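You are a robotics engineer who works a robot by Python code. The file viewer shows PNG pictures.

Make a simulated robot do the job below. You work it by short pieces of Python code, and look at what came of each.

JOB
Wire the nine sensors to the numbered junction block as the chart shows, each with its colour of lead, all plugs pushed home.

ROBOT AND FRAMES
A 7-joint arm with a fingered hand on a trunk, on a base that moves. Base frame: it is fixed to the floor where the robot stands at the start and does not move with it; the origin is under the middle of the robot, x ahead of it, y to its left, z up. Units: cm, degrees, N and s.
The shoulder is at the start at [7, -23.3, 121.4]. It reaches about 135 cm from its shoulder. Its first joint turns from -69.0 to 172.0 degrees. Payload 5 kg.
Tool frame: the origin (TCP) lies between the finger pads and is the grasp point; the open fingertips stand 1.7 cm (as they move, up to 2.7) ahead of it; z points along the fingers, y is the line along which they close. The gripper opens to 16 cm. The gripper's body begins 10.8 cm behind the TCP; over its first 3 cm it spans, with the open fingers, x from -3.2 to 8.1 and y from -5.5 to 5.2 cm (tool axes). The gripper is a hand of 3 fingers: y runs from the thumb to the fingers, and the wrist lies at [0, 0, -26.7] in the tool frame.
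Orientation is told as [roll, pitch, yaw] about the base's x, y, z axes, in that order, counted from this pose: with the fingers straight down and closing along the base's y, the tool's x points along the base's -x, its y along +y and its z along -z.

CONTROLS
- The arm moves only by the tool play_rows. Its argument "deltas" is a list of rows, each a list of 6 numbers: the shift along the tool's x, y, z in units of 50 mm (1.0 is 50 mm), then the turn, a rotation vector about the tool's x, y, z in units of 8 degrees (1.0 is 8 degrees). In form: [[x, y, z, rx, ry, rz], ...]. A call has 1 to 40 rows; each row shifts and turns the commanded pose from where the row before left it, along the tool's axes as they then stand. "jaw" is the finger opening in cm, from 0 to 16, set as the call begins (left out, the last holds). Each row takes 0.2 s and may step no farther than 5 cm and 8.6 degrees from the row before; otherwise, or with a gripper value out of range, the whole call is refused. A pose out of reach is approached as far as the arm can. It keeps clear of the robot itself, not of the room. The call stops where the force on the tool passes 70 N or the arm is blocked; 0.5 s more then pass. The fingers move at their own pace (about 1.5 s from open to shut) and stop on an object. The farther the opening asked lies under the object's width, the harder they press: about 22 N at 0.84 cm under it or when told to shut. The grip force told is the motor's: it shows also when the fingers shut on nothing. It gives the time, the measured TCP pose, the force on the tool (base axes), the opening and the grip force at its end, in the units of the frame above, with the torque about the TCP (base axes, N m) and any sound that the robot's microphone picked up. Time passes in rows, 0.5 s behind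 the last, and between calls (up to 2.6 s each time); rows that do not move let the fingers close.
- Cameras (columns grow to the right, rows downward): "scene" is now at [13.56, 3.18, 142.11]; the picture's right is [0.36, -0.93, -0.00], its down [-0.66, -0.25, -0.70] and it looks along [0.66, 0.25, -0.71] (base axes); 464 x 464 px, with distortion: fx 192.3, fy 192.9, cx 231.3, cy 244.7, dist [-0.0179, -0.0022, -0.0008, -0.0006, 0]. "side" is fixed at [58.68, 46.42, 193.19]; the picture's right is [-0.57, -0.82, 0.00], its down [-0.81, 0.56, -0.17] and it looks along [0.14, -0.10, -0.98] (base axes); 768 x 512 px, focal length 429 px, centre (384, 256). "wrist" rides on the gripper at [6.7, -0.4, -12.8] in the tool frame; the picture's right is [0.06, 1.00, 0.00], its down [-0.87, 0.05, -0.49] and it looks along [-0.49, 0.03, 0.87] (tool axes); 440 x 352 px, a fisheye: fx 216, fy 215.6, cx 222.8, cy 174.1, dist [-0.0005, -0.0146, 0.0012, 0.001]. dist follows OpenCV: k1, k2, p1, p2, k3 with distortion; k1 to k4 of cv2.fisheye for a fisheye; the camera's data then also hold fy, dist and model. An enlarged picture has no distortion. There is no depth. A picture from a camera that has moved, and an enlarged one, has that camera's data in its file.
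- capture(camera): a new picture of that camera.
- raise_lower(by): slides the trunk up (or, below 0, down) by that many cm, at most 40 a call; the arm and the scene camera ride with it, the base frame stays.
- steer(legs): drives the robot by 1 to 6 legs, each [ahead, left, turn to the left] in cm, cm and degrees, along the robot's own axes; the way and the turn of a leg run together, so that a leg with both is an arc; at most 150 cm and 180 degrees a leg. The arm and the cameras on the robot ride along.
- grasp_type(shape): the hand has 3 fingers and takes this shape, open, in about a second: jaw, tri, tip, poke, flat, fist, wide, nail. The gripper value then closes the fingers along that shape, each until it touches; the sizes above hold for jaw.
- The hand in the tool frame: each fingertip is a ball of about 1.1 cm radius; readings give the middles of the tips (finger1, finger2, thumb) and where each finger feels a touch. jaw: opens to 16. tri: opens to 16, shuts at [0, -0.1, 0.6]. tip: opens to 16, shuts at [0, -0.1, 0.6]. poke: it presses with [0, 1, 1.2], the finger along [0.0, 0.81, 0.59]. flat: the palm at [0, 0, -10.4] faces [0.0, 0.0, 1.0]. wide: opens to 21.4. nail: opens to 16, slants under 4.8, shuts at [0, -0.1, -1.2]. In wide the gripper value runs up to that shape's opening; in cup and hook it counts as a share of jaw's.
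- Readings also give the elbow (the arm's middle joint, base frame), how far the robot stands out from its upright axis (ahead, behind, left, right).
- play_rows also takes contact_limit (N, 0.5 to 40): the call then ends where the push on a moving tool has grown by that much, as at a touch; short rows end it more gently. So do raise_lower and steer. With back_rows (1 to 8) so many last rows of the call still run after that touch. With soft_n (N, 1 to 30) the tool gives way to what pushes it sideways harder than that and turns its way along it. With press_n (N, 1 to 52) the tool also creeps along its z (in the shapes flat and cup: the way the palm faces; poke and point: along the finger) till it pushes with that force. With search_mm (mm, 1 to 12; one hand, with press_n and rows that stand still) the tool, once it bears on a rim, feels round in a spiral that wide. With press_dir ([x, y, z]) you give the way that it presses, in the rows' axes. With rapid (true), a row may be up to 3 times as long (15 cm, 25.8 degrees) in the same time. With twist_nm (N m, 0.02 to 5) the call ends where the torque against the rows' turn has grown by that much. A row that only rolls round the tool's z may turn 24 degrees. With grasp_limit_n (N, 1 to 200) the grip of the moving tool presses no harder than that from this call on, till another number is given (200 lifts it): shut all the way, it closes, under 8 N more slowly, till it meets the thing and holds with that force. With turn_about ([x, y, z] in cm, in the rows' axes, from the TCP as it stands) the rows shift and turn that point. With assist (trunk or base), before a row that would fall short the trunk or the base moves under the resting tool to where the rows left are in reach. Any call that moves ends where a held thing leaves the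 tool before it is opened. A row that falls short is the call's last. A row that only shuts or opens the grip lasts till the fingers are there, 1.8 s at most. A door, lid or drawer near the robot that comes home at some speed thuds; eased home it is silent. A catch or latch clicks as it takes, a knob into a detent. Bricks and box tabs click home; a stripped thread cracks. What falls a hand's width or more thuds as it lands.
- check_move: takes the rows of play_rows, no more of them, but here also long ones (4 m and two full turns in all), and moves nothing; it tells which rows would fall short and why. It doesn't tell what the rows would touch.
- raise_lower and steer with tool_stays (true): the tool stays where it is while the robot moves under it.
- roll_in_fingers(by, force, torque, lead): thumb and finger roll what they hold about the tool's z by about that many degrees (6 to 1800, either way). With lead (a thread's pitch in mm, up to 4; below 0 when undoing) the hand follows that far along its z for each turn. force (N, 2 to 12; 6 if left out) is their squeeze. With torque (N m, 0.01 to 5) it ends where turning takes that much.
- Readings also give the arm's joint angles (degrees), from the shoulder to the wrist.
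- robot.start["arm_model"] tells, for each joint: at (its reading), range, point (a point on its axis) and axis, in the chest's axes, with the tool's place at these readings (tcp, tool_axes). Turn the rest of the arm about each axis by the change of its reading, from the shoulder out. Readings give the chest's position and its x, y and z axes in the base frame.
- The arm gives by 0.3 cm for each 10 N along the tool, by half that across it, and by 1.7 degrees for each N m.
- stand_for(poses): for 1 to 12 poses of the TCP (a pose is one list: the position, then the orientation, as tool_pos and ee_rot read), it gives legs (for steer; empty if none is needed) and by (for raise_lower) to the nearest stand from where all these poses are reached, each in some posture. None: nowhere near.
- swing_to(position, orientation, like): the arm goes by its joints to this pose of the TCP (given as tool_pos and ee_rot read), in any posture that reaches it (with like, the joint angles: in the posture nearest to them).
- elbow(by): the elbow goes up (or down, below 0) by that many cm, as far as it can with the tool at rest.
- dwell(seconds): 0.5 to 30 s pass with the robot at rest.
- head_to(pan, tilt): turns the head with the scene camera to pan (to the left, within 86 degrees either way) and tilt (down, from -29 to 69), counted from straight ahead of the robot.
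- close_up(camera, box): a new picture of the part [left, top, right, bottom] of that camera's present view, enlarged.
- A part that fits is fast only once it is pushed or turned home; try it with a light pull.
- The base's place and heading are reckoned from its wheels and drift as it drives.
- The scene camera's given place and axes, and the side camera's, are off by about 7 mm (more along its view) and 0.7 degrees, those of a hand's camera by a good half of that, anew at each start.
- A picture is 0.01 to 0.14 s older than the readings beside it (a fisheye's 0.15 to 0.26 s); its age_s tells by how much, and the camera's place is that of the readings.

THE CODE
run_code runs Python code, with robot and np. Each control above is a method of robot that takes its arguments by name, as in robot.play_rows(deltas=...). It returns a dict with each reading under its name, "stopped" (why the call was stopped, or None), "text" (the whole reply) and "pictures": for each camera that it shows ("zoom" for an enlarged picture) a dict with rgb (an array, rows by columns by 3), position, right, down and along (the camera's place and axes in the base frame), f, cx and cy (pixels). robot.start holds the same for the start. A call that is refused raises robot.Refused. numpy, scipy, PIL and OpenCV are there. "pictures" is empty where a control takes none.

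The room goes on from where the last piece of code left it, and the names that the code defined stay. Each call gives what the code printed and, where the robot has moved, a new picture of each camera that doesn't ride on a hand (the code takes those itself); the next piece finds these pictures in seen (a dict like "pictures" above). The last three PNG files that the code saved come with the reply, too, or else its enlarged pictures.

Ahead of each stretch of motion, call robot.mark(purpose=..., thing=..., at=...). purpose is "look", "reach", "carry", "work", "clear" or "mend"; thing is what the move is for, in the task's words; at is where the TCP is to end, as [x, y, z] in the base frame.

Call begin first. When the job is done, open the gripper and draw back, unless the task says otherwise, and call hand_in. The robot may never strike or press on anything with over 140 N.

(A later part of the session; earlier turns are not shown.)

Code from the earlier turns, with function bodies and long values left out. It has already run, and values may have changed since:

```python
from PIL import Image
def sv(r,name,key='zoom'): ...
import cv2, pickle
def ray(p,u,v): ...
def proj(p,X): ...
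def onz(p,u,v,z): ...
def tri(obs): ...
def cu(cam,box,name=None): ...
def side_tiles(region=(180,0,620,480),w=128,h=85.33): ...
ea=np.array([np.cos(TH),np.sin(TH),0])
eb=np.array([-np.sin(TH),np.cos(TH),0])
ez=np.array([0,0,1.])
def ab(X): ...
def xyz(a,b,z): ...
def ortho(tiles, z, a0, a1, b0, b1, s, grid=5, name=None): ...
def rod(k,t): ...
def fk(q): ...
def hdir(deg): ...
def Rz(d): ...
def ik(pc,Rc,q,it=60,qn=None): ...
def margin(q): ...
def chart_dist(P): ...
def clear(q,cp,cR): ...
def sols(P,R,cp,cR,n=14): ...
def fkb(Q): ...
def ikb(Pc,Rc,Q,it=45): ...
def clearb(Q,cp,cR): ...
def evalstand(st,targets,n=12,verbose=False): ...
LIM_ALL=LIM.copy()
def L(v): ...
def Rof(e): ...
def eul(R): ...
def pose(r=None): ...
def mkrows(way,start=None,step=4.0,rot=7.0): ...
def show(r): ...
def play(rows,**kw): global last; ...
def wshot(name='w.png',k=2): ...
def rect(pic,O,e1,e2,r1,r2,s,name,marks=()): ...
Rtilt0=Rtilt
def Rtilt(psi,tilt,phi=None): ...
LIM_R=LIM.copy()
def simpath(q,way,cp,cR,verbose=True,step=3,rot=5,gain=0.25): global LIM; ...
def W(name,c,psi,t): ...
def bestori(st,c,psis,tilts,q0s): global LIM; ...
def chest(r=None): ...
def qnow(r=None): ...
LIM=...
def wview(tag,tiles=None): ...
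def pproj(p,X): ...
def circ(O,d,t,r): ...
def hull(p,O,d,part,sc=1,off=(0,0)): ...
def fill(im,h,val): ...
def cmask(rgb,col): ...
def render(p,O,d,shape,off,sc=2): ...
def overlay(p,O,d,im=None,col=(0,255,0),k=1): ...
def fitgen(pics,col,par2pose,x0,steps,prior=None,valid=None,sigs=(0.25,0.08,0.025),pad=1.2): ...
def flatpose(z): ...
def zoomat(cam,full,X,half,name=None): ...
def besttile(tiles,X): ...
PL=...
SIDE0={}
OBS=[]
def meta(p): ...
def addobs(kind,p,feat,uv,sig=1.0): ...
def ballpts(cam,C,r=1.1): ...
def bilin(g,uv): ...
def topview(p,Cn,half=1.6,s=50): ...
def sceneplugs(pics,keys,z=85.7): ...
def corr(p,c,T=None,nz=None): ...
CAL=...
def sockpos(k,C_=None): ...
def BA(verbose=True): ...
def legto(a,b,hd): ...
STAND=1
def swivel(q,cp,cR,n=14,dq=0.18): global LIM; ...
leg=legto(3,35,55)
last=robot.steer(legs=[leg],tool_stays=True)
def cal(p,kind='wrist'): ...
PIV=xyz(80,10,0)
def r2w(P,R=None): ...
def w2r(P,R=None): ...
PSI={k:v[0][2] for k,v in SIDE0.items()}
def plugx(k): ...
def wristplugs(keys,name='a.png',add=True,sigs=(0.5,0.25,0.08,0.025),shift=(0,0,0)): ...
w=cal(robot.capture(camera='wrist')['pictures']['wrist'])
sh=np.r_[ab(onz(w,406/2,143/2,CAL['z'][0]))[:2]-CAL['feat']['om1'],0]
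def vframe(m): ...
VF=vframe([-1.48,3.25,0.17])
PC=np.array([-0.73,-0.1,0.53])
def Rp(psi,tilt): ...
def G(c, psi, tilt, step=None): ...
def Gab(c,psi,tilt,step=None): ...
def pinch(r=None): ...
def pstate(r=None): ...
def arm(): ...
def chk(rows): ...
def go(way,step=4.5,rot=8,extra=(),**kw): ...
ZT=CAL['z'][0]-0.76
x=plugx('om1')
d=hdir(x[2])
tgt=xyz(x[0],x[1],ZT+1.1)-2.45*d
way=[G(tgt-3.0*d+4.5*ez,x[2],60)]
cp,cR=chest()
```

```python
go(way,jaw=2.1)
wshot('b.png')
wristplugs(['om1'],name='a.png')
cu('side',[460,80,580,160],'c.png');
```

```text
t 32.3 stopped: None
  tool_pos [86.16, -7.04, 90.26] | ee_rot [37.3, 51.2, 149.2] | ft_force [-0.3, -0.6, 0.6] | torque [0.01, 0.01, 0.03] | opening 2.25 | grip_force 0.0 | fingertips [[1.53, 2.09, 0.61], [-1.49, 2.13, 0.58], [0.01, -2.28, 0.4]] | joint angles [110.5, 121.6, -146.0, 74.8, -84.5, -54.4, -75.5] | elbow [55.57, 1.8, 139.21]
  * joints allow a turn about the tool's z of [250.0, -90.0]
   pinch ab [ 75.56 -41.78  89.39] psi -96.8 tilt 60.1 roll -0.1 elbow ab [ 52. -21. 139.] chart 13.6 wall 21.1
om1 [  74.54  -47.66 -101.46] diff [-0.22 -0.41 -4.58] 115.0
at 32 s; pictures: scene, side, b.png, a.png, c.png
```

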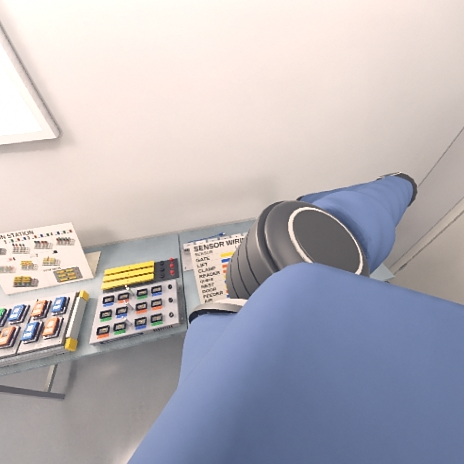

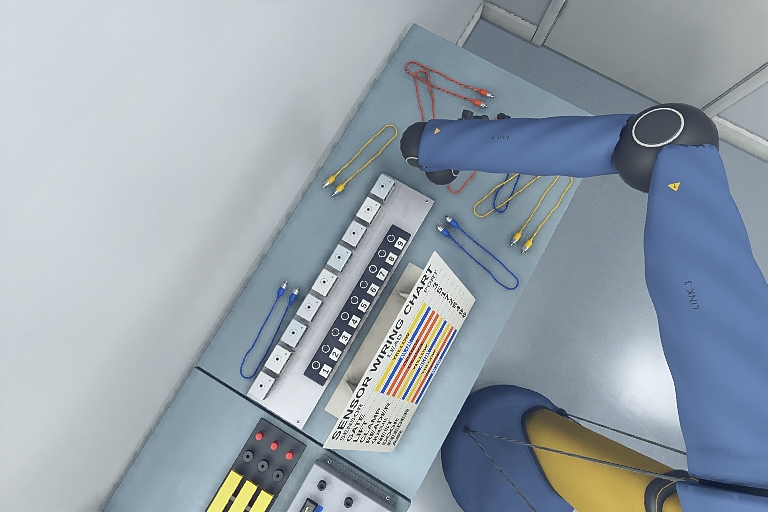

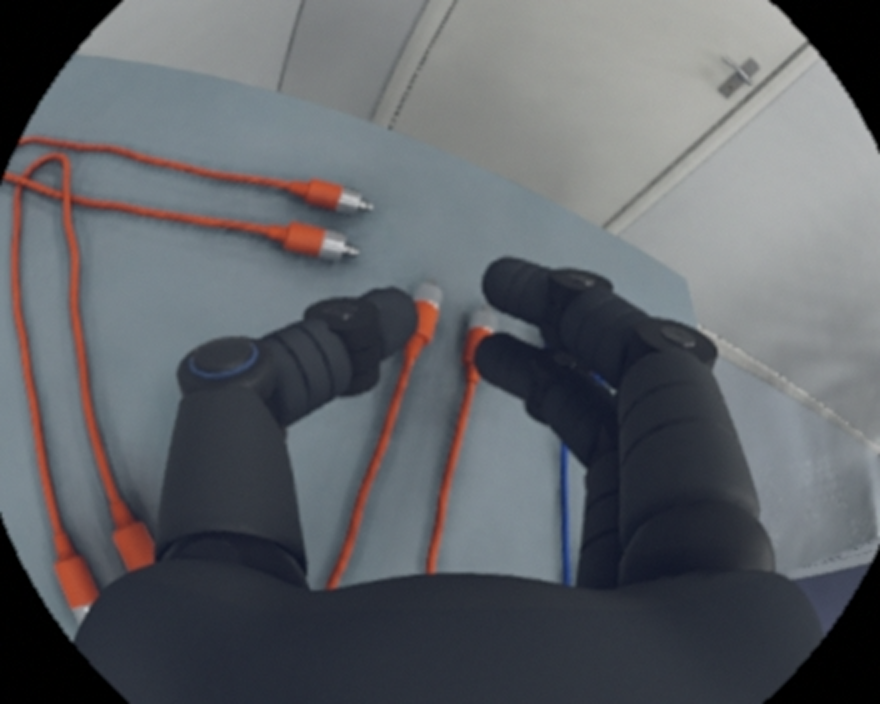

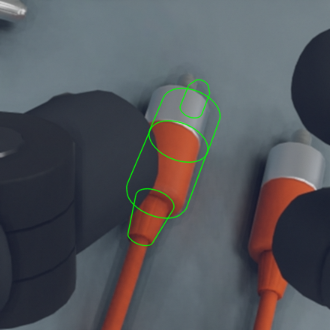

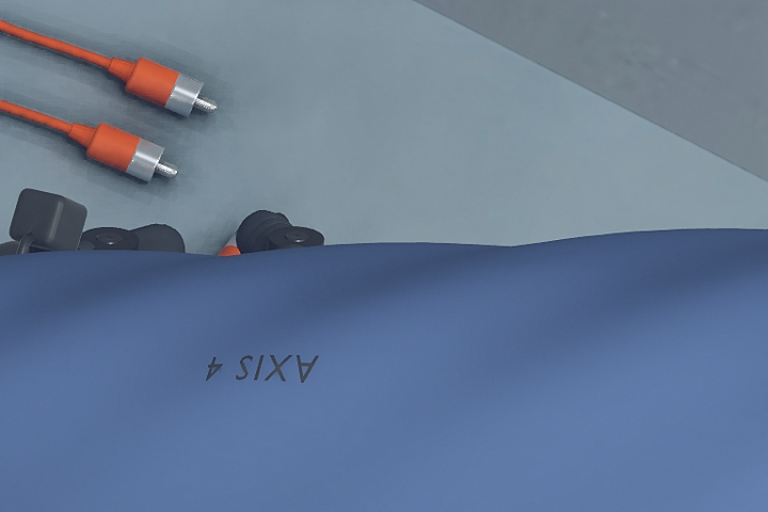

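```python
OBS.pop()
def notfinger(p,thr=78):
    f=p['rgb'].astype(np.float32);f=cv2.GaussianBlur(f,(0,0),1.0);mx=f.max(2);mn=f.min(2)
    dark=((mx<thr)&(mx-mn<26)).astype(np.uint8)
    dark=cv2.morphologyEx(dark,cv2.MORPH_OPEN,np.ones((5,5),np.uint8));dark=cv2.dilate(dark,np.ones((7,7),np.uint8))
    return 1-dark.astype(np.float32)
def wristplugs(keys,name='a.png',add=True,sigs=(0.25,0.08,0.025),shift=(0,0,0)):
    w=cal(robot.capture(camera='wrist')['pictures']['wrist']);ims=[];out={};z=CAL['z'][0]
    for k in keys:
        x0=plugx(k);O,d=flatpose(z)(x0+shift);dist=np.linalg.norm(O-w['position'])
        p0=zoomat('wrist',w,O+1.5*d,max(36,216*3.5/dist));p=cal(p0);nf=notfinger(p)
        x,e=fitgen([p],PL[k][3],flatpose(z),x0+shift,[0.1,0.1,2],sigs=sigs,pad=2.0,valid=[nf])
        O,d=flatpose(z)(x);print(k,x,'diff',x-x0,round(e,1));out[k]=x
        if add: addobs('wrist',p0,k,pproj(p,O+2*d),1.5)
        im=overlay(p,O,d);im[nf==0]//=2;ims.append(im)
    while len(ims)%3 and len(ims)>3: ims.append(ims[0]*0)
    Image.fromarray(np.vstack([np.hstack(ims[i:i+3]) for i in range(0,len(ims),3)])).save(name);return out
wristplugs(['om1','om2','ot1','ot2']);BA()
swivel(qnow(),*chest(),n=14,dq=0.25)
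```

```text
om1 [ 74.85 -47.62 -97.2 ] diff [ 0.09 -0.37 -0.32] 0.1
om2 [ 71.45 -47.23 -97.34] diff [ 0.04 -0.4  -0.49] 0.2
ot1 [ 80.04 -48.61 186.6 ] diff [ 0.19 -0.39  0.47] 7.1
ot2 [ 80.03 -52.13 186.06] diff [ 0.2  -0.44  0.96] 6.7
   side 0 36 rms 0.15 max 0.54 None
   wrist 0 11 rms 0.22 max 0.61 [-0.    0.02 -0.04 -0.02  0.    0.  ]
   scene 0 15 rms 0.26 max 0.48 [-0.01  0.    0.    0.   -0.02 -0.  ]
   scene 0 8 rms 0.17 max 0.33 [ 0.01  0.   -0.   -0.    0.02  0.  ]
   wrist 1 11 rms 0.21 max 0.50 [-0.05 -0.05  0.03  0.03 -0.02 -0.04]
   wrist 1 4 rms 0.44 max 0.83 [ 0.05  0.03  0.   -0.01  0.02  0.03]
side [-0.136, 0.229, 0.06, -0.3, -0.19, -0.065] +- [0.41 0.37 0.21 0.15 0.17 0.23]
wrist [-0.118, 0.178, -0.702, -0.028, -0.219, -0.312] +- [0.26 0.16 0.12 0.13 0.21 0.21]
scene [-0.122, 0.285, 0.777, -0.16, -0.009, 0.053] +- [0.35 0.31 0.39 0.17 0.21 0.2 ]
z [84.672, 89.91, 87.318] +- [0.12 0.18 0.2 ]
row [91.33, 15.206, 0.215, 7.0, 4.5, -8.316, 0.011] +- [0.34 0.2  0.23 0.   0.   0.03 0.02]
T {0: [0.0, 0.0, 0.0], 1: [-0.09, 1.2, 0.2]}
0 [ 110.  122. -146.   75.  -84.  -54.  -76.] elbow [ 52. -23. 139.] m -0 chart 14.5 wall 21.7
at 32 s; pictures: a.png
```

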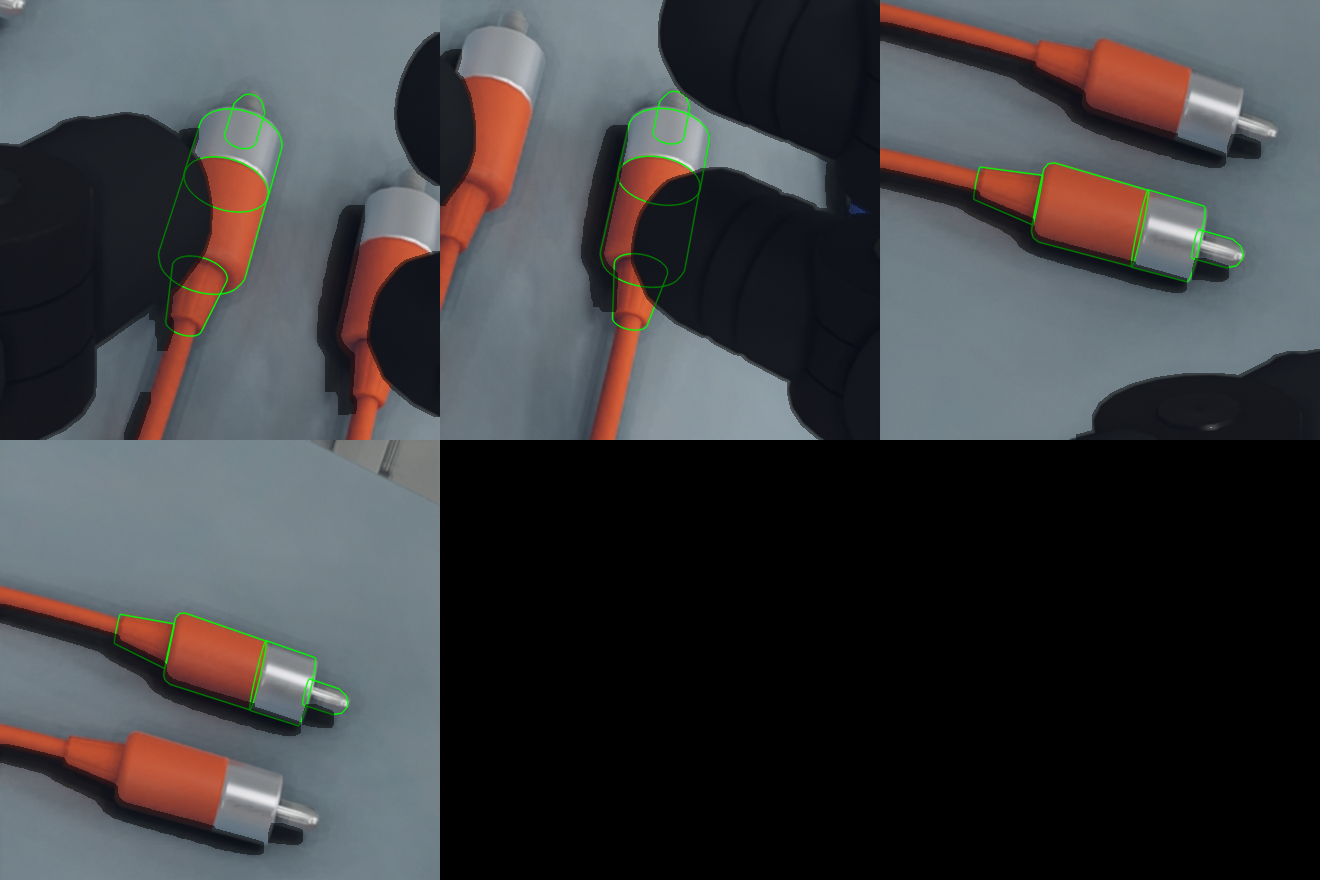

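```python
_L=LIM_ALL.copy();LIM_ALL=LIM_ALL+np.radians([[-12,12]])
swivel(qnow(),*chest(),n=16,dq=0.22)
LIM_ALL=_L
```

```text
-16 [-26.  93. -64.  81. -54. -15. -49.] elbow [ 73.  -6. 150.] m 42 chart 8.8 wall 23.3
-15 [-17.  93. -73.  81. -55. -15. -49.] elbow [ 73.  -7. 150.] m 41 chart 8.9 wall 23.3
-14 [ -7.  93. -82.  81. -55. -16. -49.] elbow [ 73.  -7. 150.] m 41 chart 9.0 wall 23.2
-13 [  2.  93. -90.  81. -56. -16. -50.] elbow [ 72.  -7. 150.] m 40 chart 9.0 wall 23.2
-12 [ 11.  93. -99.  81. -56. -17. -50.] elbow [ 72.  -8. 150.] m 40 chart 9.1 wall 23.2
-11 [  20.   93. -107.   81.  -57.  -17.  -50.] elbow [ 72.  -8. 150.] m 39 chart 9.2 wall 23.1
-10 [  29.   93. -116.   81.  -57.  -17.  -51.] elbow [ 72.  -8. 150.] m 39 chart 9.2 wall 23.1
-9 [  39.   93. -124.   81.  -58.  -18.  -51.] elbow [ 71.  -9. 150.] m 35 chart 9.3 wall 23.0
-8 [  48.   94. -133.   80.  -58.  -19.  -52.] elbow [ 71.  -9. 150.] m 26 chart 9.5 wall 23.0
-7 [  58.   94. -141.   80.  -59.  -20.  -53.] elbow [ 70. -10. 150.] m 18 chart 9.6 wall 22.9
-6 [  67.   96. -148.   80.  -61.  -21.  -54.] elbow [ 70. -11. 150.] m 11 chart 9.9 wall 22.7
-5 [  77.   98. -154.   80.  -63.  -24.  -56.] elbow [ 68. -13. 149.] m 5 chart 10.3 wall 22.5
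-4 [  86.  101. -157.   79.  -67.  -28.  -59.] elbow [ 66. -15. 148.] m 2 chart 10.9 wall 22.2
-3 [  93.  106. -156.   78.  -71.  -33.  -63.] elbow [ 62. -18. 147.] m 3 chart 11.7 wall 21.9
-2 [ 100.  112. -154.   77.  -76.  -40.  -68.] elbow [ 59. -20. 145.] m 5 chart 12.7 wall 21.7
-1 [ 105.  117. -150.   76.  -80.  -47.  -72.] elbow [ 55. -22. 142.] m 9 chart 13.6 wall 21.6
0 [ 110.  122. -146.   75.  -84.  -54.  -76.] elbow [ 52. -23. 139.] m 12 chart 14.5 wall 21.7
1 [ 116.  126. -141.   74.  -88.  -62.  -79.] elbow [ 49. -23. 135.] m 8 chart 15.1 wall 21.9
2 [ 121.  131. -136.   73.  -92.  -70.  -83.] elbow [ 46. -23. 131.] m 4 chart 15.6 wall 22.3
at 32 s; pictures: none, as the robot has not moved
```

```python
def solve(way,like):
    global LIM
    cp,cR=chest();LIM=LIM_ALL;q,ok=ik(cR.T@(way[0]-cp),cR.T@way[1],np.radians(like));LIM=LIM_R;return q,ok
def simswing(q1,n=8):
    cp,cR=chest();q0=qnow()
    for f in np.linspace(0,1,n+1):
        q=q0+(q1-q0)*f;p,R,pts,_=fk(q);print('  %.2f'%f,ab(cR@p+cp).round(1),'W6',ab(cR@pts[5]+cp).round(0),'chart %.1f wall %.1f'%clear(q,cp,cR))
x=plugx('om1');ZT=CAL['z'][0]-0.76;tgt=xyz(x[0],x[1],ZT+1.1)-2.45*hdir(x[2]);d=hdir(x[2])
for h in (4.5,8):
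    wp=G(tgt-3.0*d+h*ez,x[2],60);q1,ok=solve(wp,[5,93,-92,81,-56,-16,-50]);print(np.degrees(q1),ok);simswing(q1)
```

```text
[  4.5   92.64 -92.51  80.9  -56.15 -16.38 -49.95] True
  0.00 [ 75.  -42.8  90.2] W6 [ 79. -20. 104.] chart 14.5 wall 21.7
  0.12 [ 77.5 -47.   97. ] W6 [ 81. -24. 109.] chart 18.3 wall 20.2
  0.25 [ 80.7 -48.8 102.3] W6 [ 83. -25. 114.] chart 20.9 wall 18.4
  0.38 [ 83.8 -48.6 105.4] W6 [ 85. -24. 116.] chart 21.9 wall 16.6
  0.50 [ 86.2 -47.1 105.9] W6 [ 87. -23. 117.] chart 21.5 wall 15.4
  0.62 [ 87.1 -45.2 104.1] W6 [ 87. -21. 115.] chart 19.6 wall 15.2
  0.75 [ 85.7 -43.5 100.3] W6 [ 86. -20. 112.] chart 16.5 wall 16.2
  0.88 [ 81.8 -42.6  95.4] W6 [ 84. -19. 108.] chart 12.6 wall 18.8
  1.00 [ 75.1 -42.8  90.4] W6 [ 79. -20. 104.] chart 9.1 wall 23.1
[  4.7   96.19 -92.29  84.41 -56.49 -16.53 -50.11] True
  0.00 [ 75.  -42.8  90.2] W6 [ 79. -20. 104.] chart 14.5 wall 21.7
  0.12 [ 77.  -47.   96.8] W6 [ 80. -24. 109.] chart 18.2 wall 20.7
  0.25 [ 79.6 -48.9 102.1] W6 [ 82. -25. 114.] chart 20.8 wall 19.2
  0.38 [ 82.4 -48.9 105.4] W6 [ 84. -25. 116.] chart 21.8 wall 17.8
  0.50 [ 84.5 -47.7 106.5] W6 [ 85. -23. 118.] chart 21.6 wall 16.7
  0.62 [ 85.4 -45.9 105.3] W6 [ 86. -22. 117.] chart 19.8 wall 16.4
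  0.75 [ 84.3 -44.2 102.4] W6 [ 85. -20. 114.] chart 17.0 wall 17.3
  0.88 [ 80.9 -43.1  98.2] W6 [ 83. -20. 111.] chart 13.5 wall 19.5
  1.00 [ 75.1 -42.8  93.9] W6 [ 79. -20. 107.] chart 10.2 wall 23.1
at 32 s; pictures: none, as the robot has not moved
```

```python
def swing(wp,like):
    global last
    last=robot.swing_to(position=L(wp[0]),orientation=L(eul(wp[1])),like=[float(v) for v in like]);show(last);print('  ',pstate(),arm());return last
robot.mark(purpose='mend',thing='arm posture for the orange lead',at=L(wp[0]))
wp=G(tgt-2.6*d+4.5*ez,x[2],60)
swing(wp,[0,93,-88,81,-56,-16,-50])
wristplugs(['om1','om2','ot1','ot2']);BA()
```

```text
t 41.6 stopped: None
  tool_pos [86.2, -7.44, 90.32] | ee_rot [37.5, 51.2, 149.2] | ft_force [0.2, 0.4, -0.2] | torque [0.0, 0.0, -0.03] | opening 2.25 | grip_force 0.1 | fingertips [[1.53, 2.09, 0.61], [-1.49, 2.13, 0.58], [0.01, -2.28, 0.4]] | joint angles [7.3, 92.9, -95.9, 80.9, -55.4, -16.2, -50.1] | elbow [67.51, 24.24, 150.65]
   pinch ab [ 75.35 -42.13  89.45] psi -97.0 tilt 60.2 roll 0.0 elbow ab [ 72.  -5. 151.] chart 8.9 wall 22.8
om1 [ 74.69 -47.41 -97.26] diff [-0.17 -0.21 -0.37] 0.2
om2 [ 71.26 -47.   -97.92] diff [-0.24 -0.21 -1.07] 0.1
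ot1 [ 79.86 -48.4  186.36] diff [-0.11 -0.24  0.24] 7.2
ot2 [ 79.84 -51.88 185.66] diff [-0.11 -0.25  0.57] 7.0
   side 0 36 rms 0.15 max 0.57 None
   wrist 0 11 rms 0.22 max 0.60 [-0.    0.02 -0.04 -0.02  0.   -0.  ]
   scene 0 15 rms 0.26 max 0.53 [-0.01 -0.    0.    0.   -0.02 -0.  ]
   scene 0 8 rms 0.18 max 0.34 [ 0.01  0.   -0.   -0.    0.02  0.  ]
   wrist 1 11 rms 0.24 max 0.52 [-0.03 -0.04  0.03  0.03 -0.02 -0.03]
   wrist 1 4 rms 0.37 max 0.63 [ 0.13 -0.03  0.    0.01  0.03  0.03]
   wrist 1 4 rms 0.25 max 0.48 [-0.07  0.05  0.   -0.02 -0.02  0.  ]
side [-0.12, 0.181, -0.019, -0.308, -0.2, -0.006] +- [0.41 0.37 0.21 0.15 0.16 0.22]
wrist [-0.135, 0.235, -0.762, -0.029, -0.187, -0.223] +- [0.26 0.15 0.1  0.13 0.2  0.2 ]
scene [-0.171, 0.232, 0.744, -0.15, 0.027, 0.092] +- [0.35 0.31 0.39 0.17 0.2  0.19]
z [84.772, 90.002, 87.41] +- [0.12 0.18 0.19]
row [91.354, 15.182, 0.156, 7.0, 4.5, -8.316, 0.011] +- [0.34 0.19 0.23 0.   0.   0.03 0.02]
T {0: [0.0, 0.0, 0.0], 1: [-0.07, 1.2, 0.2]}
at 42 s; pictures: scene, side, a.png
```

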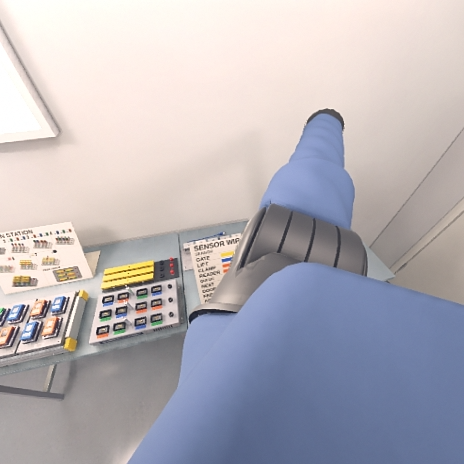

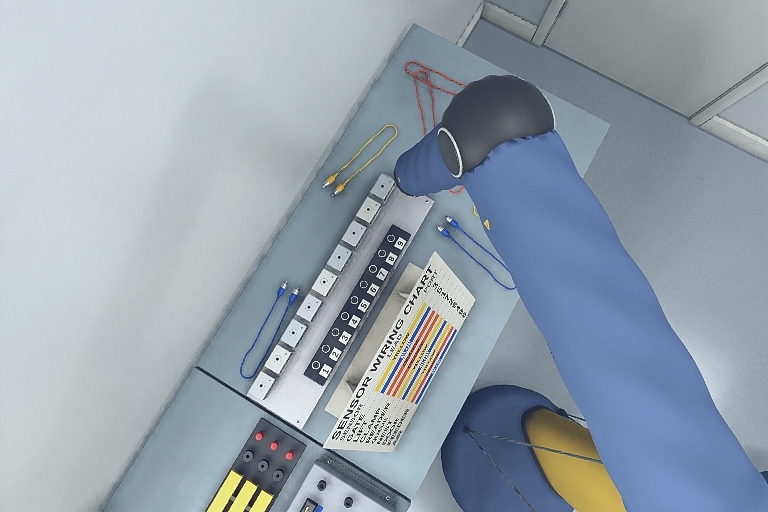

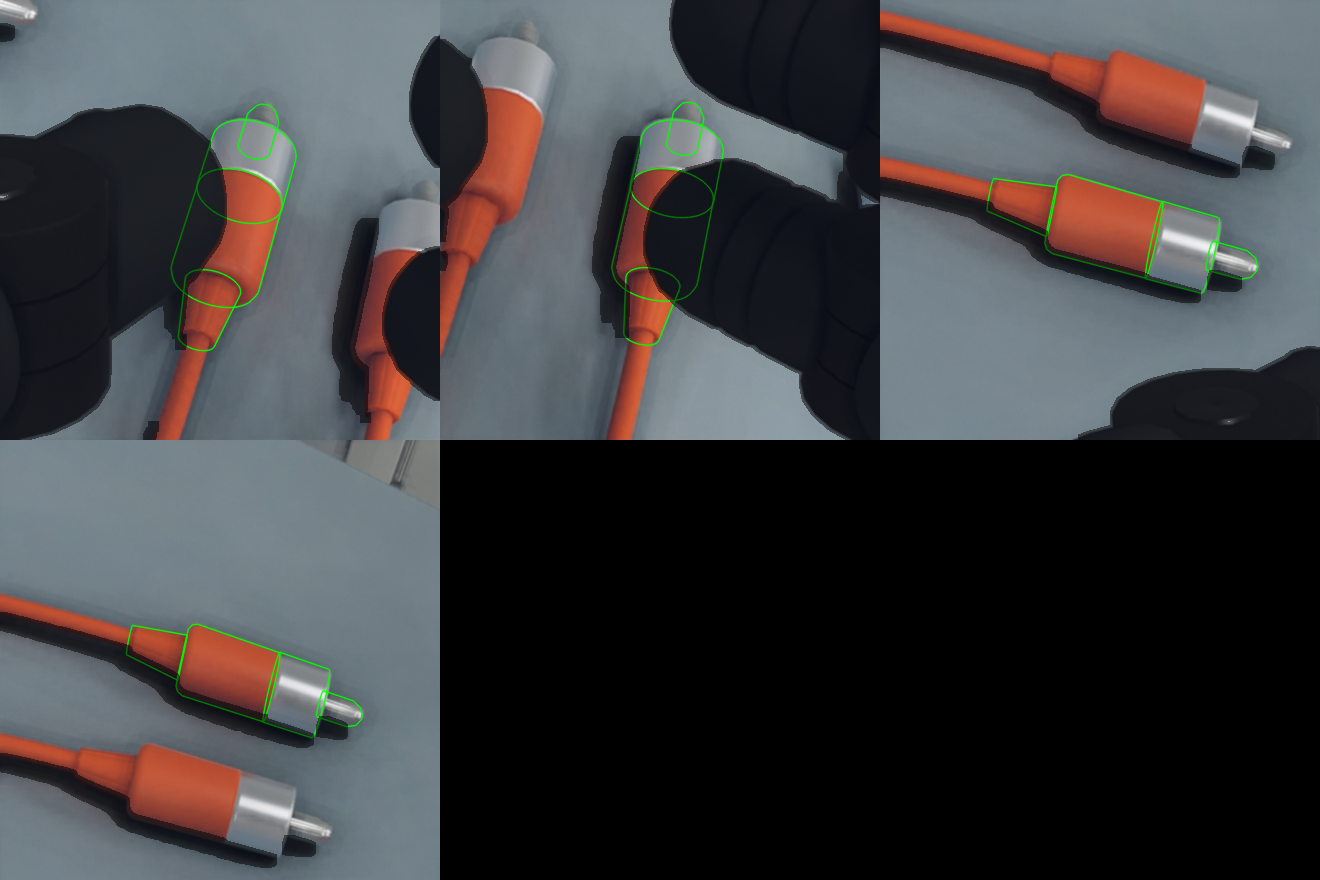

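```python
robot.mark(purpose='reach',thing='orange lead for CLAMP',at=L(G(tgt,x[2],60)[0]))
x=plugx('om1');ZT=CAL['z'][0]-0.76;d=hdir(x[2]);ms=hdir(x[2]-90);tgt=xyz(x[0],x[1],ZT+1.1)-2.45*d
print('finger side',ab(ms))
b0=tgt-2.2*d-0.15*ms
go([G(b0+1.0*ez,x[2],60,2.0),G(b0-0.5*ez,x[2],60,0.15)],contact_limit=2.0)
print(last['text'])
wshot('a.png');cu('wrist',[170,110,290,230],'b.png');
```

```text
finger side [-0.99  0.12  0.  ]
t 44.6 stopped: stopped in row 8: the force on the tool changed by as much as was asked; the commanded pose now lies on the row's line, as far along as the tool got
  tool_pos [86.68, -7.86, 86.4] | ee_rot [37.0, 50.8, 149.2] | ft_force [0.6, 0.1, 1.3] | torque [-0.02, -0.04, 0.04] | opening 2.04 | grip_force 0.1 | fingertips [[1.53, 2.09, 0.61], [-1.49, 2.13, 0.58], [-0.01, -2.18, 0.48]] | joint angles [6.3, 89.0, -96.1, 76.4, -53.6, -15.5, -50.6] | elbow [67.72, 24.82, 146.65]
  * touch [None, None, [-0.72, -2.41, 1.82]]
  * joints allow a turn about the tool's z of [220.0, -120.0]
  * stopped in row 8 the force on the tool changed by as much as was asked; the commanded pose now lies on the row's line, as far along as the tool got
   pinch ab [ 75.63 -42.72  85.53] psi -96.6 tilt 59.6 roll 0.1 elbow ab [ 72.  -5. 147.] chart 7.9 wall 22.8
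time: 44.6
tool_pos: [86.68, -7.86, 86.4]
ee_rot: [37.0, 50.8, 149.2]
ft_force: [0.6, 0.1, 1.3]
torque: [-0.02, -0.04, 0.04]
opening: 2.04
grip_force: 0.1
shape: tip
fingertips: [[1.53, 2.09, 0.61], [-1.49, 2.13, 0.58], [-0.01, -2.18, 0.48]]
touch: [-, -, [-0.72, -2.41, 1.82]]
joint angles: [6.3, 89.0, -96.1, 76.4, -53.6, -15.5, -50.6]
elbow: [67.72, 24.82, 146.65]
joints allow a turn about the tool's z of: [220.0, -120.0]
trunk travel left (down, up): [-90.4, 3.6]
robot x, y, heading: [-11.63, 33.02, 78.9]
stands out: [28.0, 28.0, 28.0, 109.1]
chest position: [-10.65, 32.91, 151.29]
chest axes: [[0.1947, 0.9809, -0.0004], [-0.9808, 0.1946, 0.0073], [0.0073, -0.001, 1.0]]
head pan, tilt: [-67.9, 47.9]
stopped in row 8: the force on the tool changed by as much as was asked; the commanded pose now lies on the row's line, as far along as the tool got
at 45 s; pictures: scene, side, a.png, b.png
```

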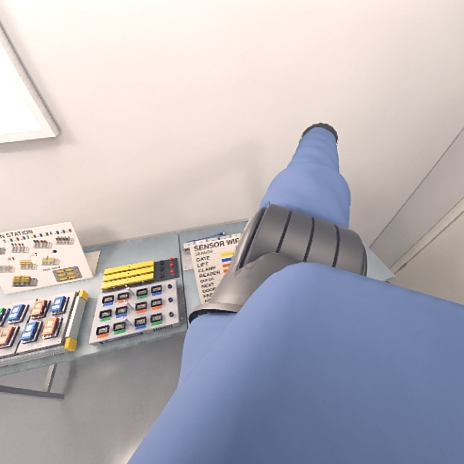

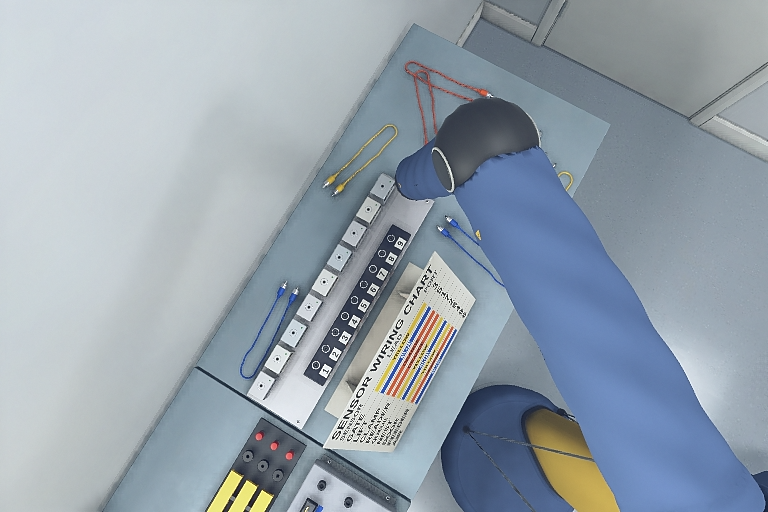

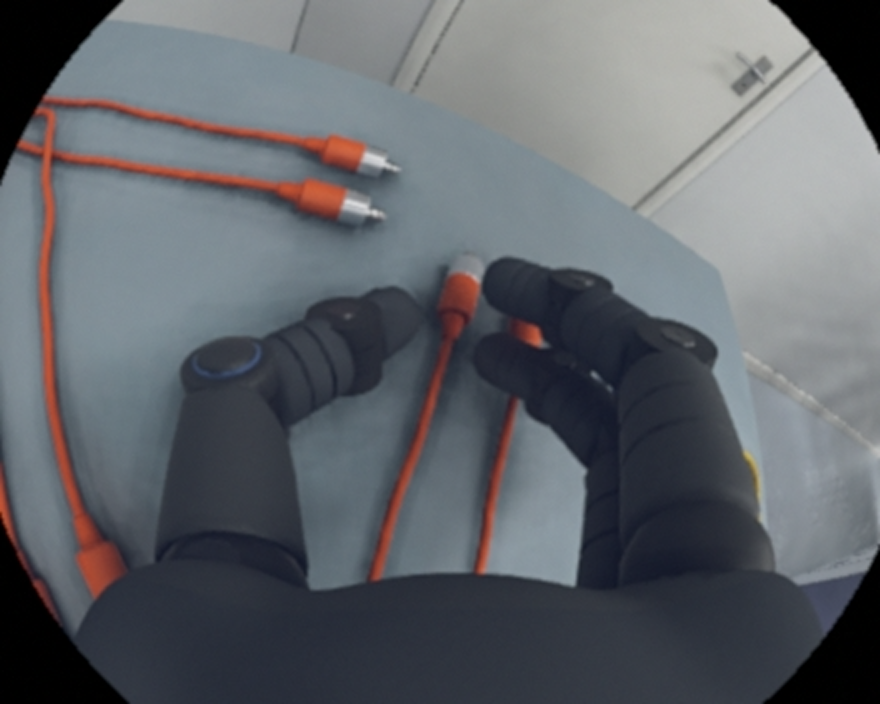

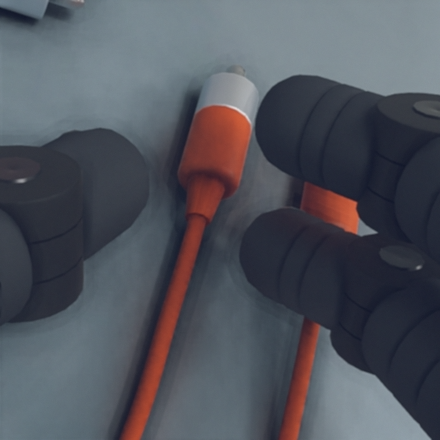

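```python
P,R=r2w(*pose());print('touch world',ab(P+R@np.array(last['touch'][2])),'tips',[ab(P+R@np.array(t)) for t in last['fingertips']])
o=wristplugs(['om1','ot1','ot2'],name='b.png');x=o['om1'];x[2]=-97
d=hdir(x[2]);ms=hdir(x[2]-90);zc=pinch()[0][2]
tgt=xyz(x[0],x[1],zc)-2.45*d
go([G(tgt-1.6*d-0.15*ms+0.12*ez,x[2],62,0.6),G(tgt-0.1*ms+0.1*ez,x[2],64,0.6),G(tgt-0.05*ms-0.6*ez,x[2],64,0.1)],contact_limit=3.0)
P,R=r2w(*pose());print('touch world',[None if t is None else ab(P+R@np.array(t)) for t in last.get('touch',[])],'tips',[ab(P+R@np.array(t)) for t in last['fingertips']])
cu('wrist',[180,115,280,215],'a.png');
```

```text
touch world [ 77.57 -43.67  84.01] tips [array([ 74.4 , -44.11,  88.07]), array([ 73.29, -42.51,  85.76]), array([ 77.81, -42.91,  85.32])]
om1 [ 74.9  -47.07 -97.72] diff [ 0.07  0.11 -0.84] 5.3
ot1 [ 80.   -48.04 185.86] diff [ 0.08  0.12 -0.27] 7.0
ot2 [ 79.98 -51.54 186.05] diff [0.07 0.09 0.96] 9.7
t 47.1 stopped: stopped in row 10: the force on the tool changed by as much as was asked; the commanded pose now lies on the row's line, as far along as the tool got
  tool_pos [87.13, -9.67, 86.21] | ee_rot [42.0, 53.9, 152.3] | ft_force [-0.4, 0.1, 1.4] | torque [-0.02, -0.05, -0.01] | opening 2.22 | grip_force 0.1 | fingertips [[1.53, 2.09, 0.61], [-1.49, 2.13, 0.58], [0.09, -2.25, 0.46]] | joint angles [5.5, 86.1, -96.4, 72.2, -56.9, -15.4, -49.8] | elbow [67.25, 25.25, 143.86]
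  * touch [None, None, [-0.72, -2.55, 1.79]]
  * joints allow a turn about the tool's z of [220.0, -120.0]
  * stopped in row 10 the force on the tool changed by as much as was asked; the commanded pose now lies on the row's line, as far along as the tool got
   pinch ab [ 75.27 -44.61  85.35] psi -97.5 tilt 64.0 roll 0.2 elbow ab [ 72.  -4. 144.] chart 7.8 wall 22.6
touch world [None, None, array([ 77.31, -45.67,  83.84])] tips [array([ 74.05, -45.79,  88.  ]), array([ 72.94, -44.35,  85.59]), array([ 77.55, -44.88,  85.19])]
at 47 s; pictures: scene, side, b.png, a.png
```

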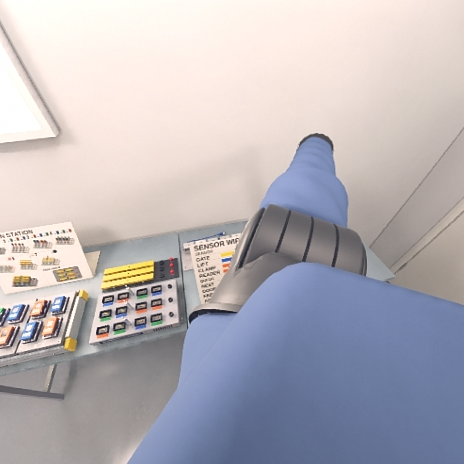

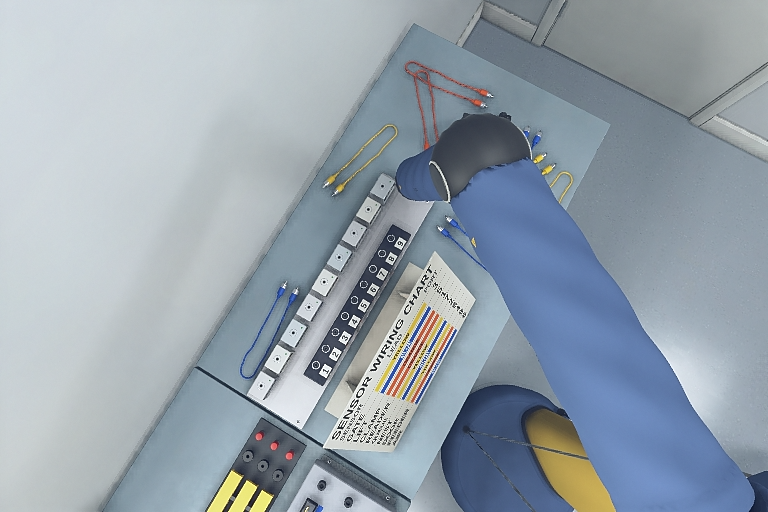

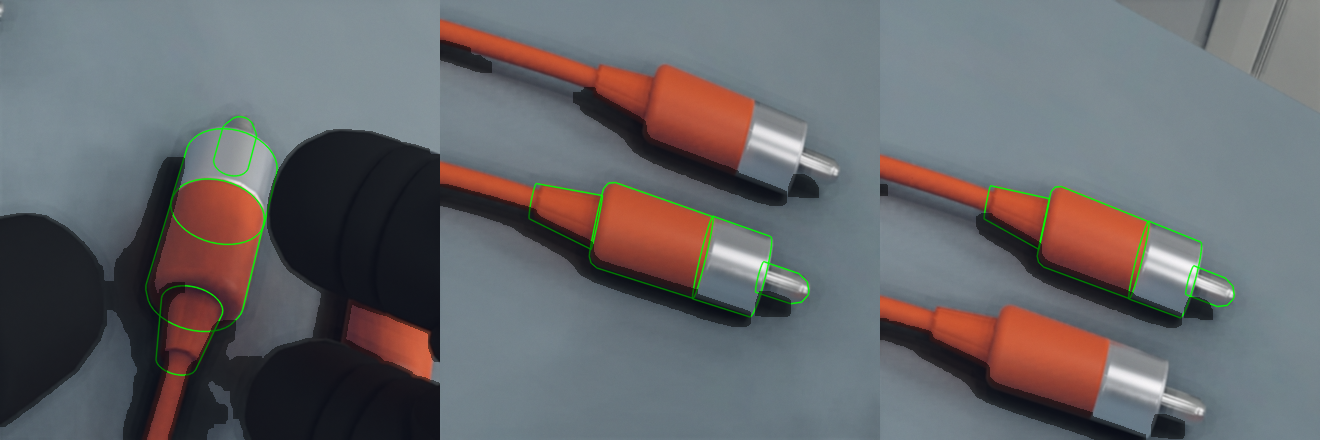

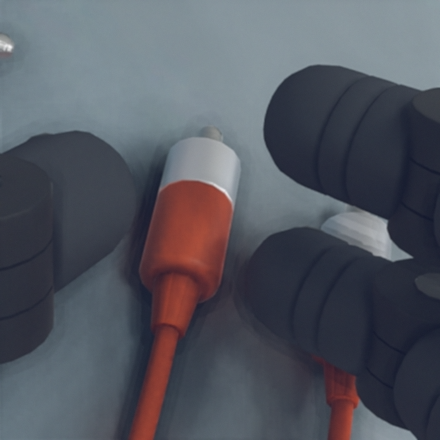

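```python
def shift(v,n=1):
    P,R=pose();return [[float(c) for c in np.r_[R.T@np.array(v,float)/5/n,0,0,0]]]*n
Z6=[0.]*6
r=play(shift([0,0,-0.2])+[Z6]*4,jaw=0.4);show(r);print(pstate())
P,R=r2w(*pose());print('touch world',[None if t is None else ab(P+R@np.array(t)) for t in last.get('touch',[])],'tips',[ab(P+R@np.array(t)) for t in last['fingertips']])
cu('wrist',[185,120,265,200],'a.png');
```

```text
t 48.6 stopped: None
  tool_pos [87.04, -9.66, 86.06] | ee_rot [42.1, 53.9, 152.5] | ft_force [0.8, -0.3, 0.0] | torque [-0.02, -0.01, 0.0] | opening 0.76 | grip_force 6.6 | fingertips [[1.52, 1.12, 0.36], [-1.49, 1.38, 0.58], [0.03, -1.4, 0.38]] | joint angles [5.5, 85.9, -96.4, 71.9, -56.9, -15.3, -49.9] | elbow [67.18, 24.73, 143.92]
  * mean force [-0.31, -0.04, 0.21]
  * touch [None, [-1.32, 0.62, 0.64], [-0.64, -0.74, 0.55]]
  * joints allow a turn about the tool's z of [220.0, -120.0]
pinch ab [ 75.19 -44.56  85.2 ] psi -97.4 tilt 64.0 roll 0.2
touch world [None, array([ 74.3 , -44.4 ,  84.96]), array([ 75.81, -44.61,  85.01])] tips [array([ 74.91, -45.49,  87.57]), array([ 73.55, -44.29,  85.15]), array([ 76.68, -44.75,  85.37])]
at 49 s; pictures: scene, side, a.png
```

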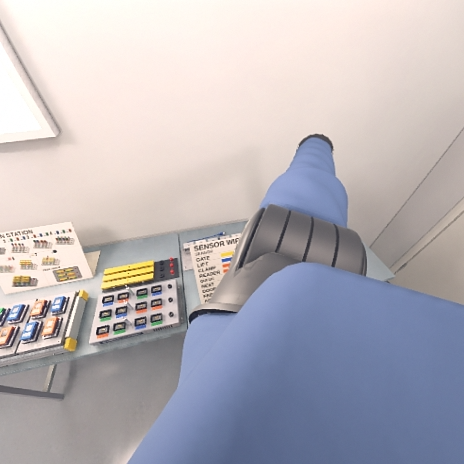

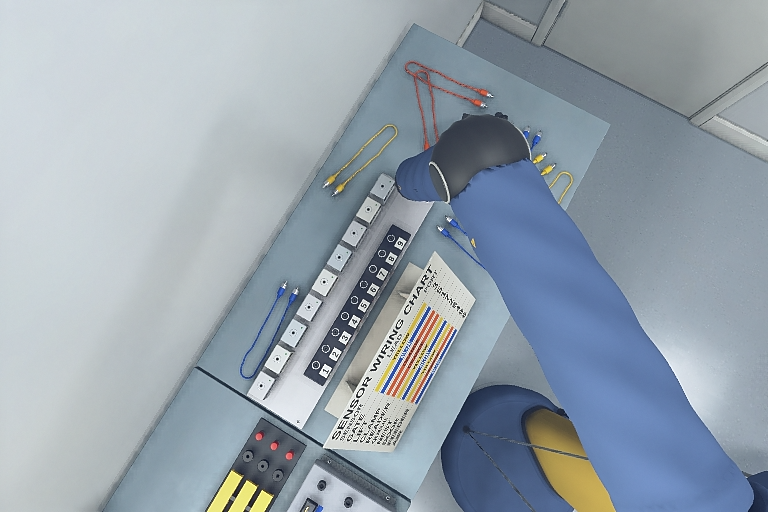

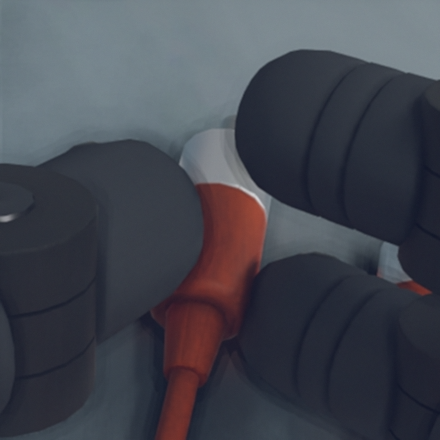

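```python
robot.mark(purpose='carry',thing='orange lead to CLAMP',at=L(G(sockpos('CLAMP')+2.5*ez,-90,-26)[0]))
r=play([Z6]*2+shift([0,0,1.0],2)+shift([0,0,5.0],3),jaw=0.0);show(r);print(pstate())
cu('wrist',[185,120,265,200],'a.png');wshot('b.png');
```

```text
t 50.5 stopped: None
  tool_pos [87.2, -9.71, 92.27] | ee_rot [42.0, 53.9, 152.5] | ft_force [-0.4, 0.4, -0.2] | torque [0.01, -0.02, -0.01] | opening 0.25 | grip_force 21.4 | fingertips [[1.55, 0.25, 0.27], [-1.5, 1.41, 0.68], [0.04, -0.96, 0.39]] | joint angles [5.6, 92.4, -95.4, 78.9, -57.7, -16.4, -50.0] | elbow [67.44, 24.28, 150.04]
  * touch [None, [-1.39, 0.65, 0.76], [-0.52, -0.5, 0.67]]
  * joints allow a turn about the tool's z of [220.0, -120.0]
pinch ab [ 75.31 -44.68  91.41] psi -97.3 tilt 64.0 roll 0.2
at 51 s; pictures: scene, side, a.png, b.png
```

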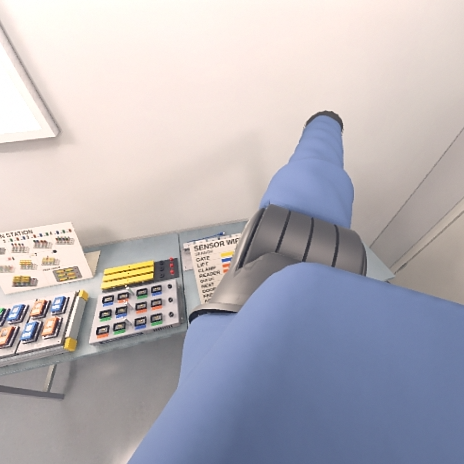

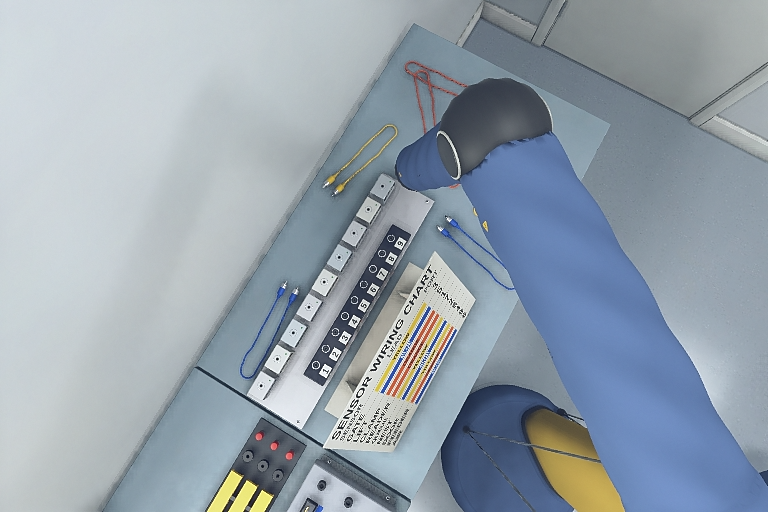

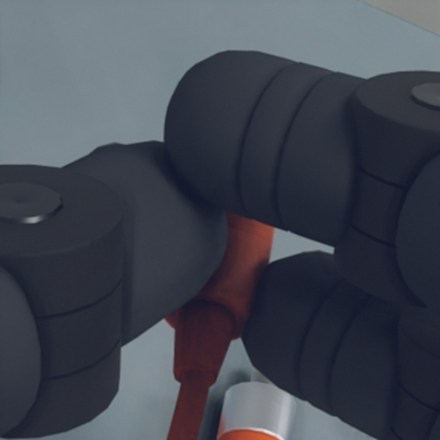

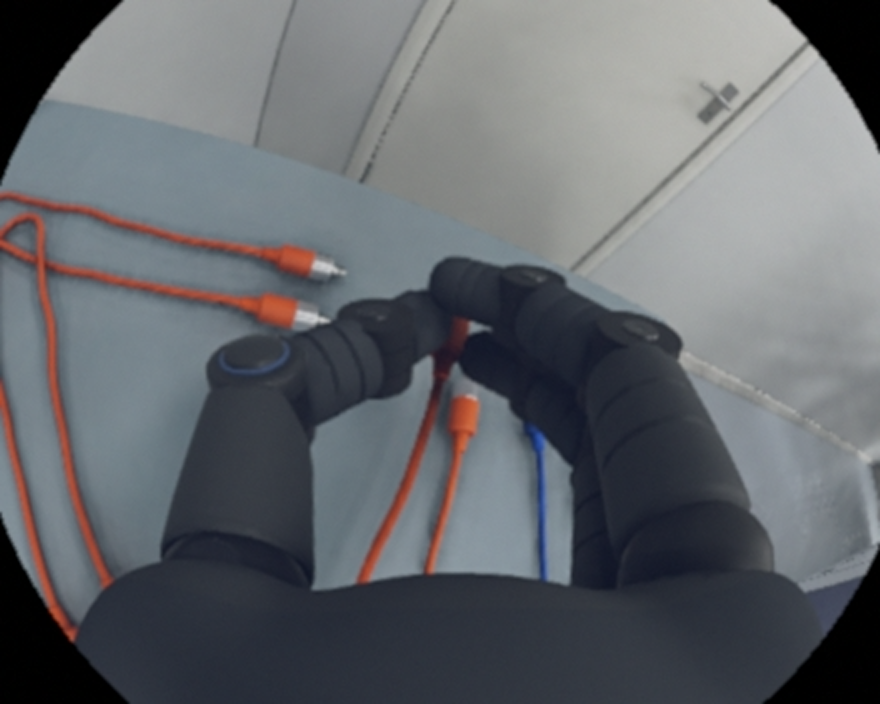

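```python
r=play(shift([0,0,1.5],3),jaw=0.33);show(r);print(pstate())
cu('wrist',[185,120,265,200],'a.png');
```

```text
t 51.9 stopped: None
  tool_pos [87.08, -9.74, 93.68] | ee_rot [42.2, 53.9, 152.6] | ft_force [0.8, -0.3, -0.1] | torque [0.02, 0.02, 0.01] | opening 0.38 | grip_force 0.1 | fingertips [[1.52, 0.26, 0.25], [-1.54, 1.56, 0.69], [0.05, -1.23, 0.39]] | joint angles [5.5, 93.9, -95.2, 80.5, -57.8, -16.6, -49.9] | elbow [67.72, 23.87, 151.26]
  * touch [None, [-1.43, 0.64, 0.8], [-0.39, -0.48, 0.66]]
  * joints allow a turn about the tool's z of [220.0, -120.0]
pinch ab [ 75.19 -44.65  92.82] psi -97.3 tilt 64.1 roll 0.3
at 52 s; pictures: scene, side, a.png
```

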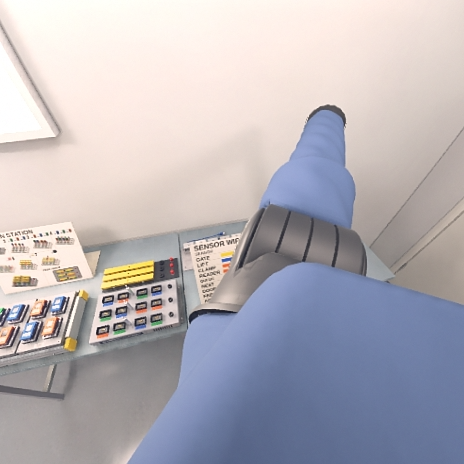

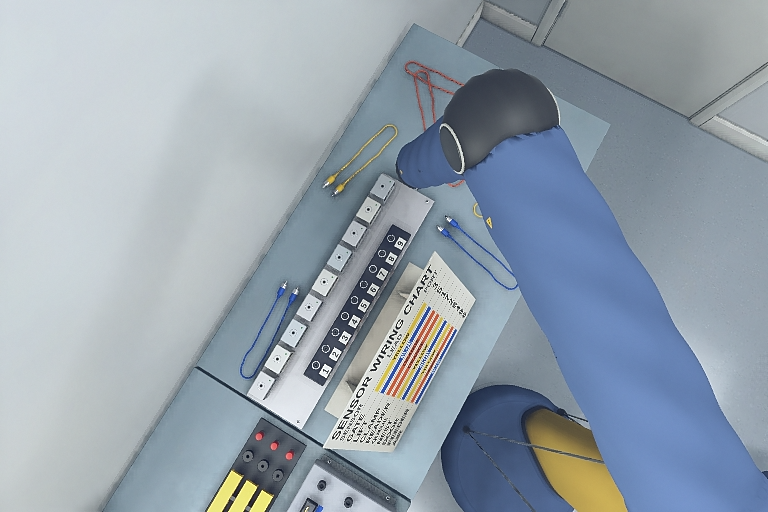

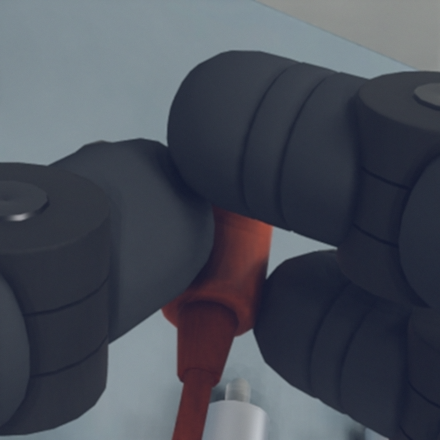

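```python
r=play([Z6]*2+shift([0,0,8.0],3),jaw=0.0);show(r);print(pstate())
zi=cu('wrist',[190,135,260,205]);Image.fromarray(cv2.resize((255*(zi['rgb']/255.)**0.6).astype(np.uint8),None,fx=2,fy=2,interpolation=cv2.INTER_CUBIC)).save('a.png');wshot('b.png');
```

```text
t 53.8 stopped: None
  tool_pos [87.07, -9.4, 101.78] | ee_rot [41.9, 53.7, 152.4] | ft_force [-0.6, 0.5, 0.1] | torque [0.01, -0.01, -0.02] | opening 0.22 | grip_force 21.8 | fingertips [[1.47, 0.17, 0.35], [-1.47, 1.52, 0.79], [0.02, -0.91, 0.32]] | joint angles [5.1, 102.0, -93.6, 87.9, -58.6, -16.8, -51.1] | elbow [67.14, 23.63, 159.34]
  * touch [None, [-1.37, 0.69, 0.66], [-0.38, -0.39, 0.52]]
  * joints allow a turn about the tool's z of [230.0, -120.0]
pinch ab [ 75.32 -44.34 100.92] psi -97.3 tilt 63.8 roll 0.3
at 54 s; pictures: scene, side, a.png, b.png
```

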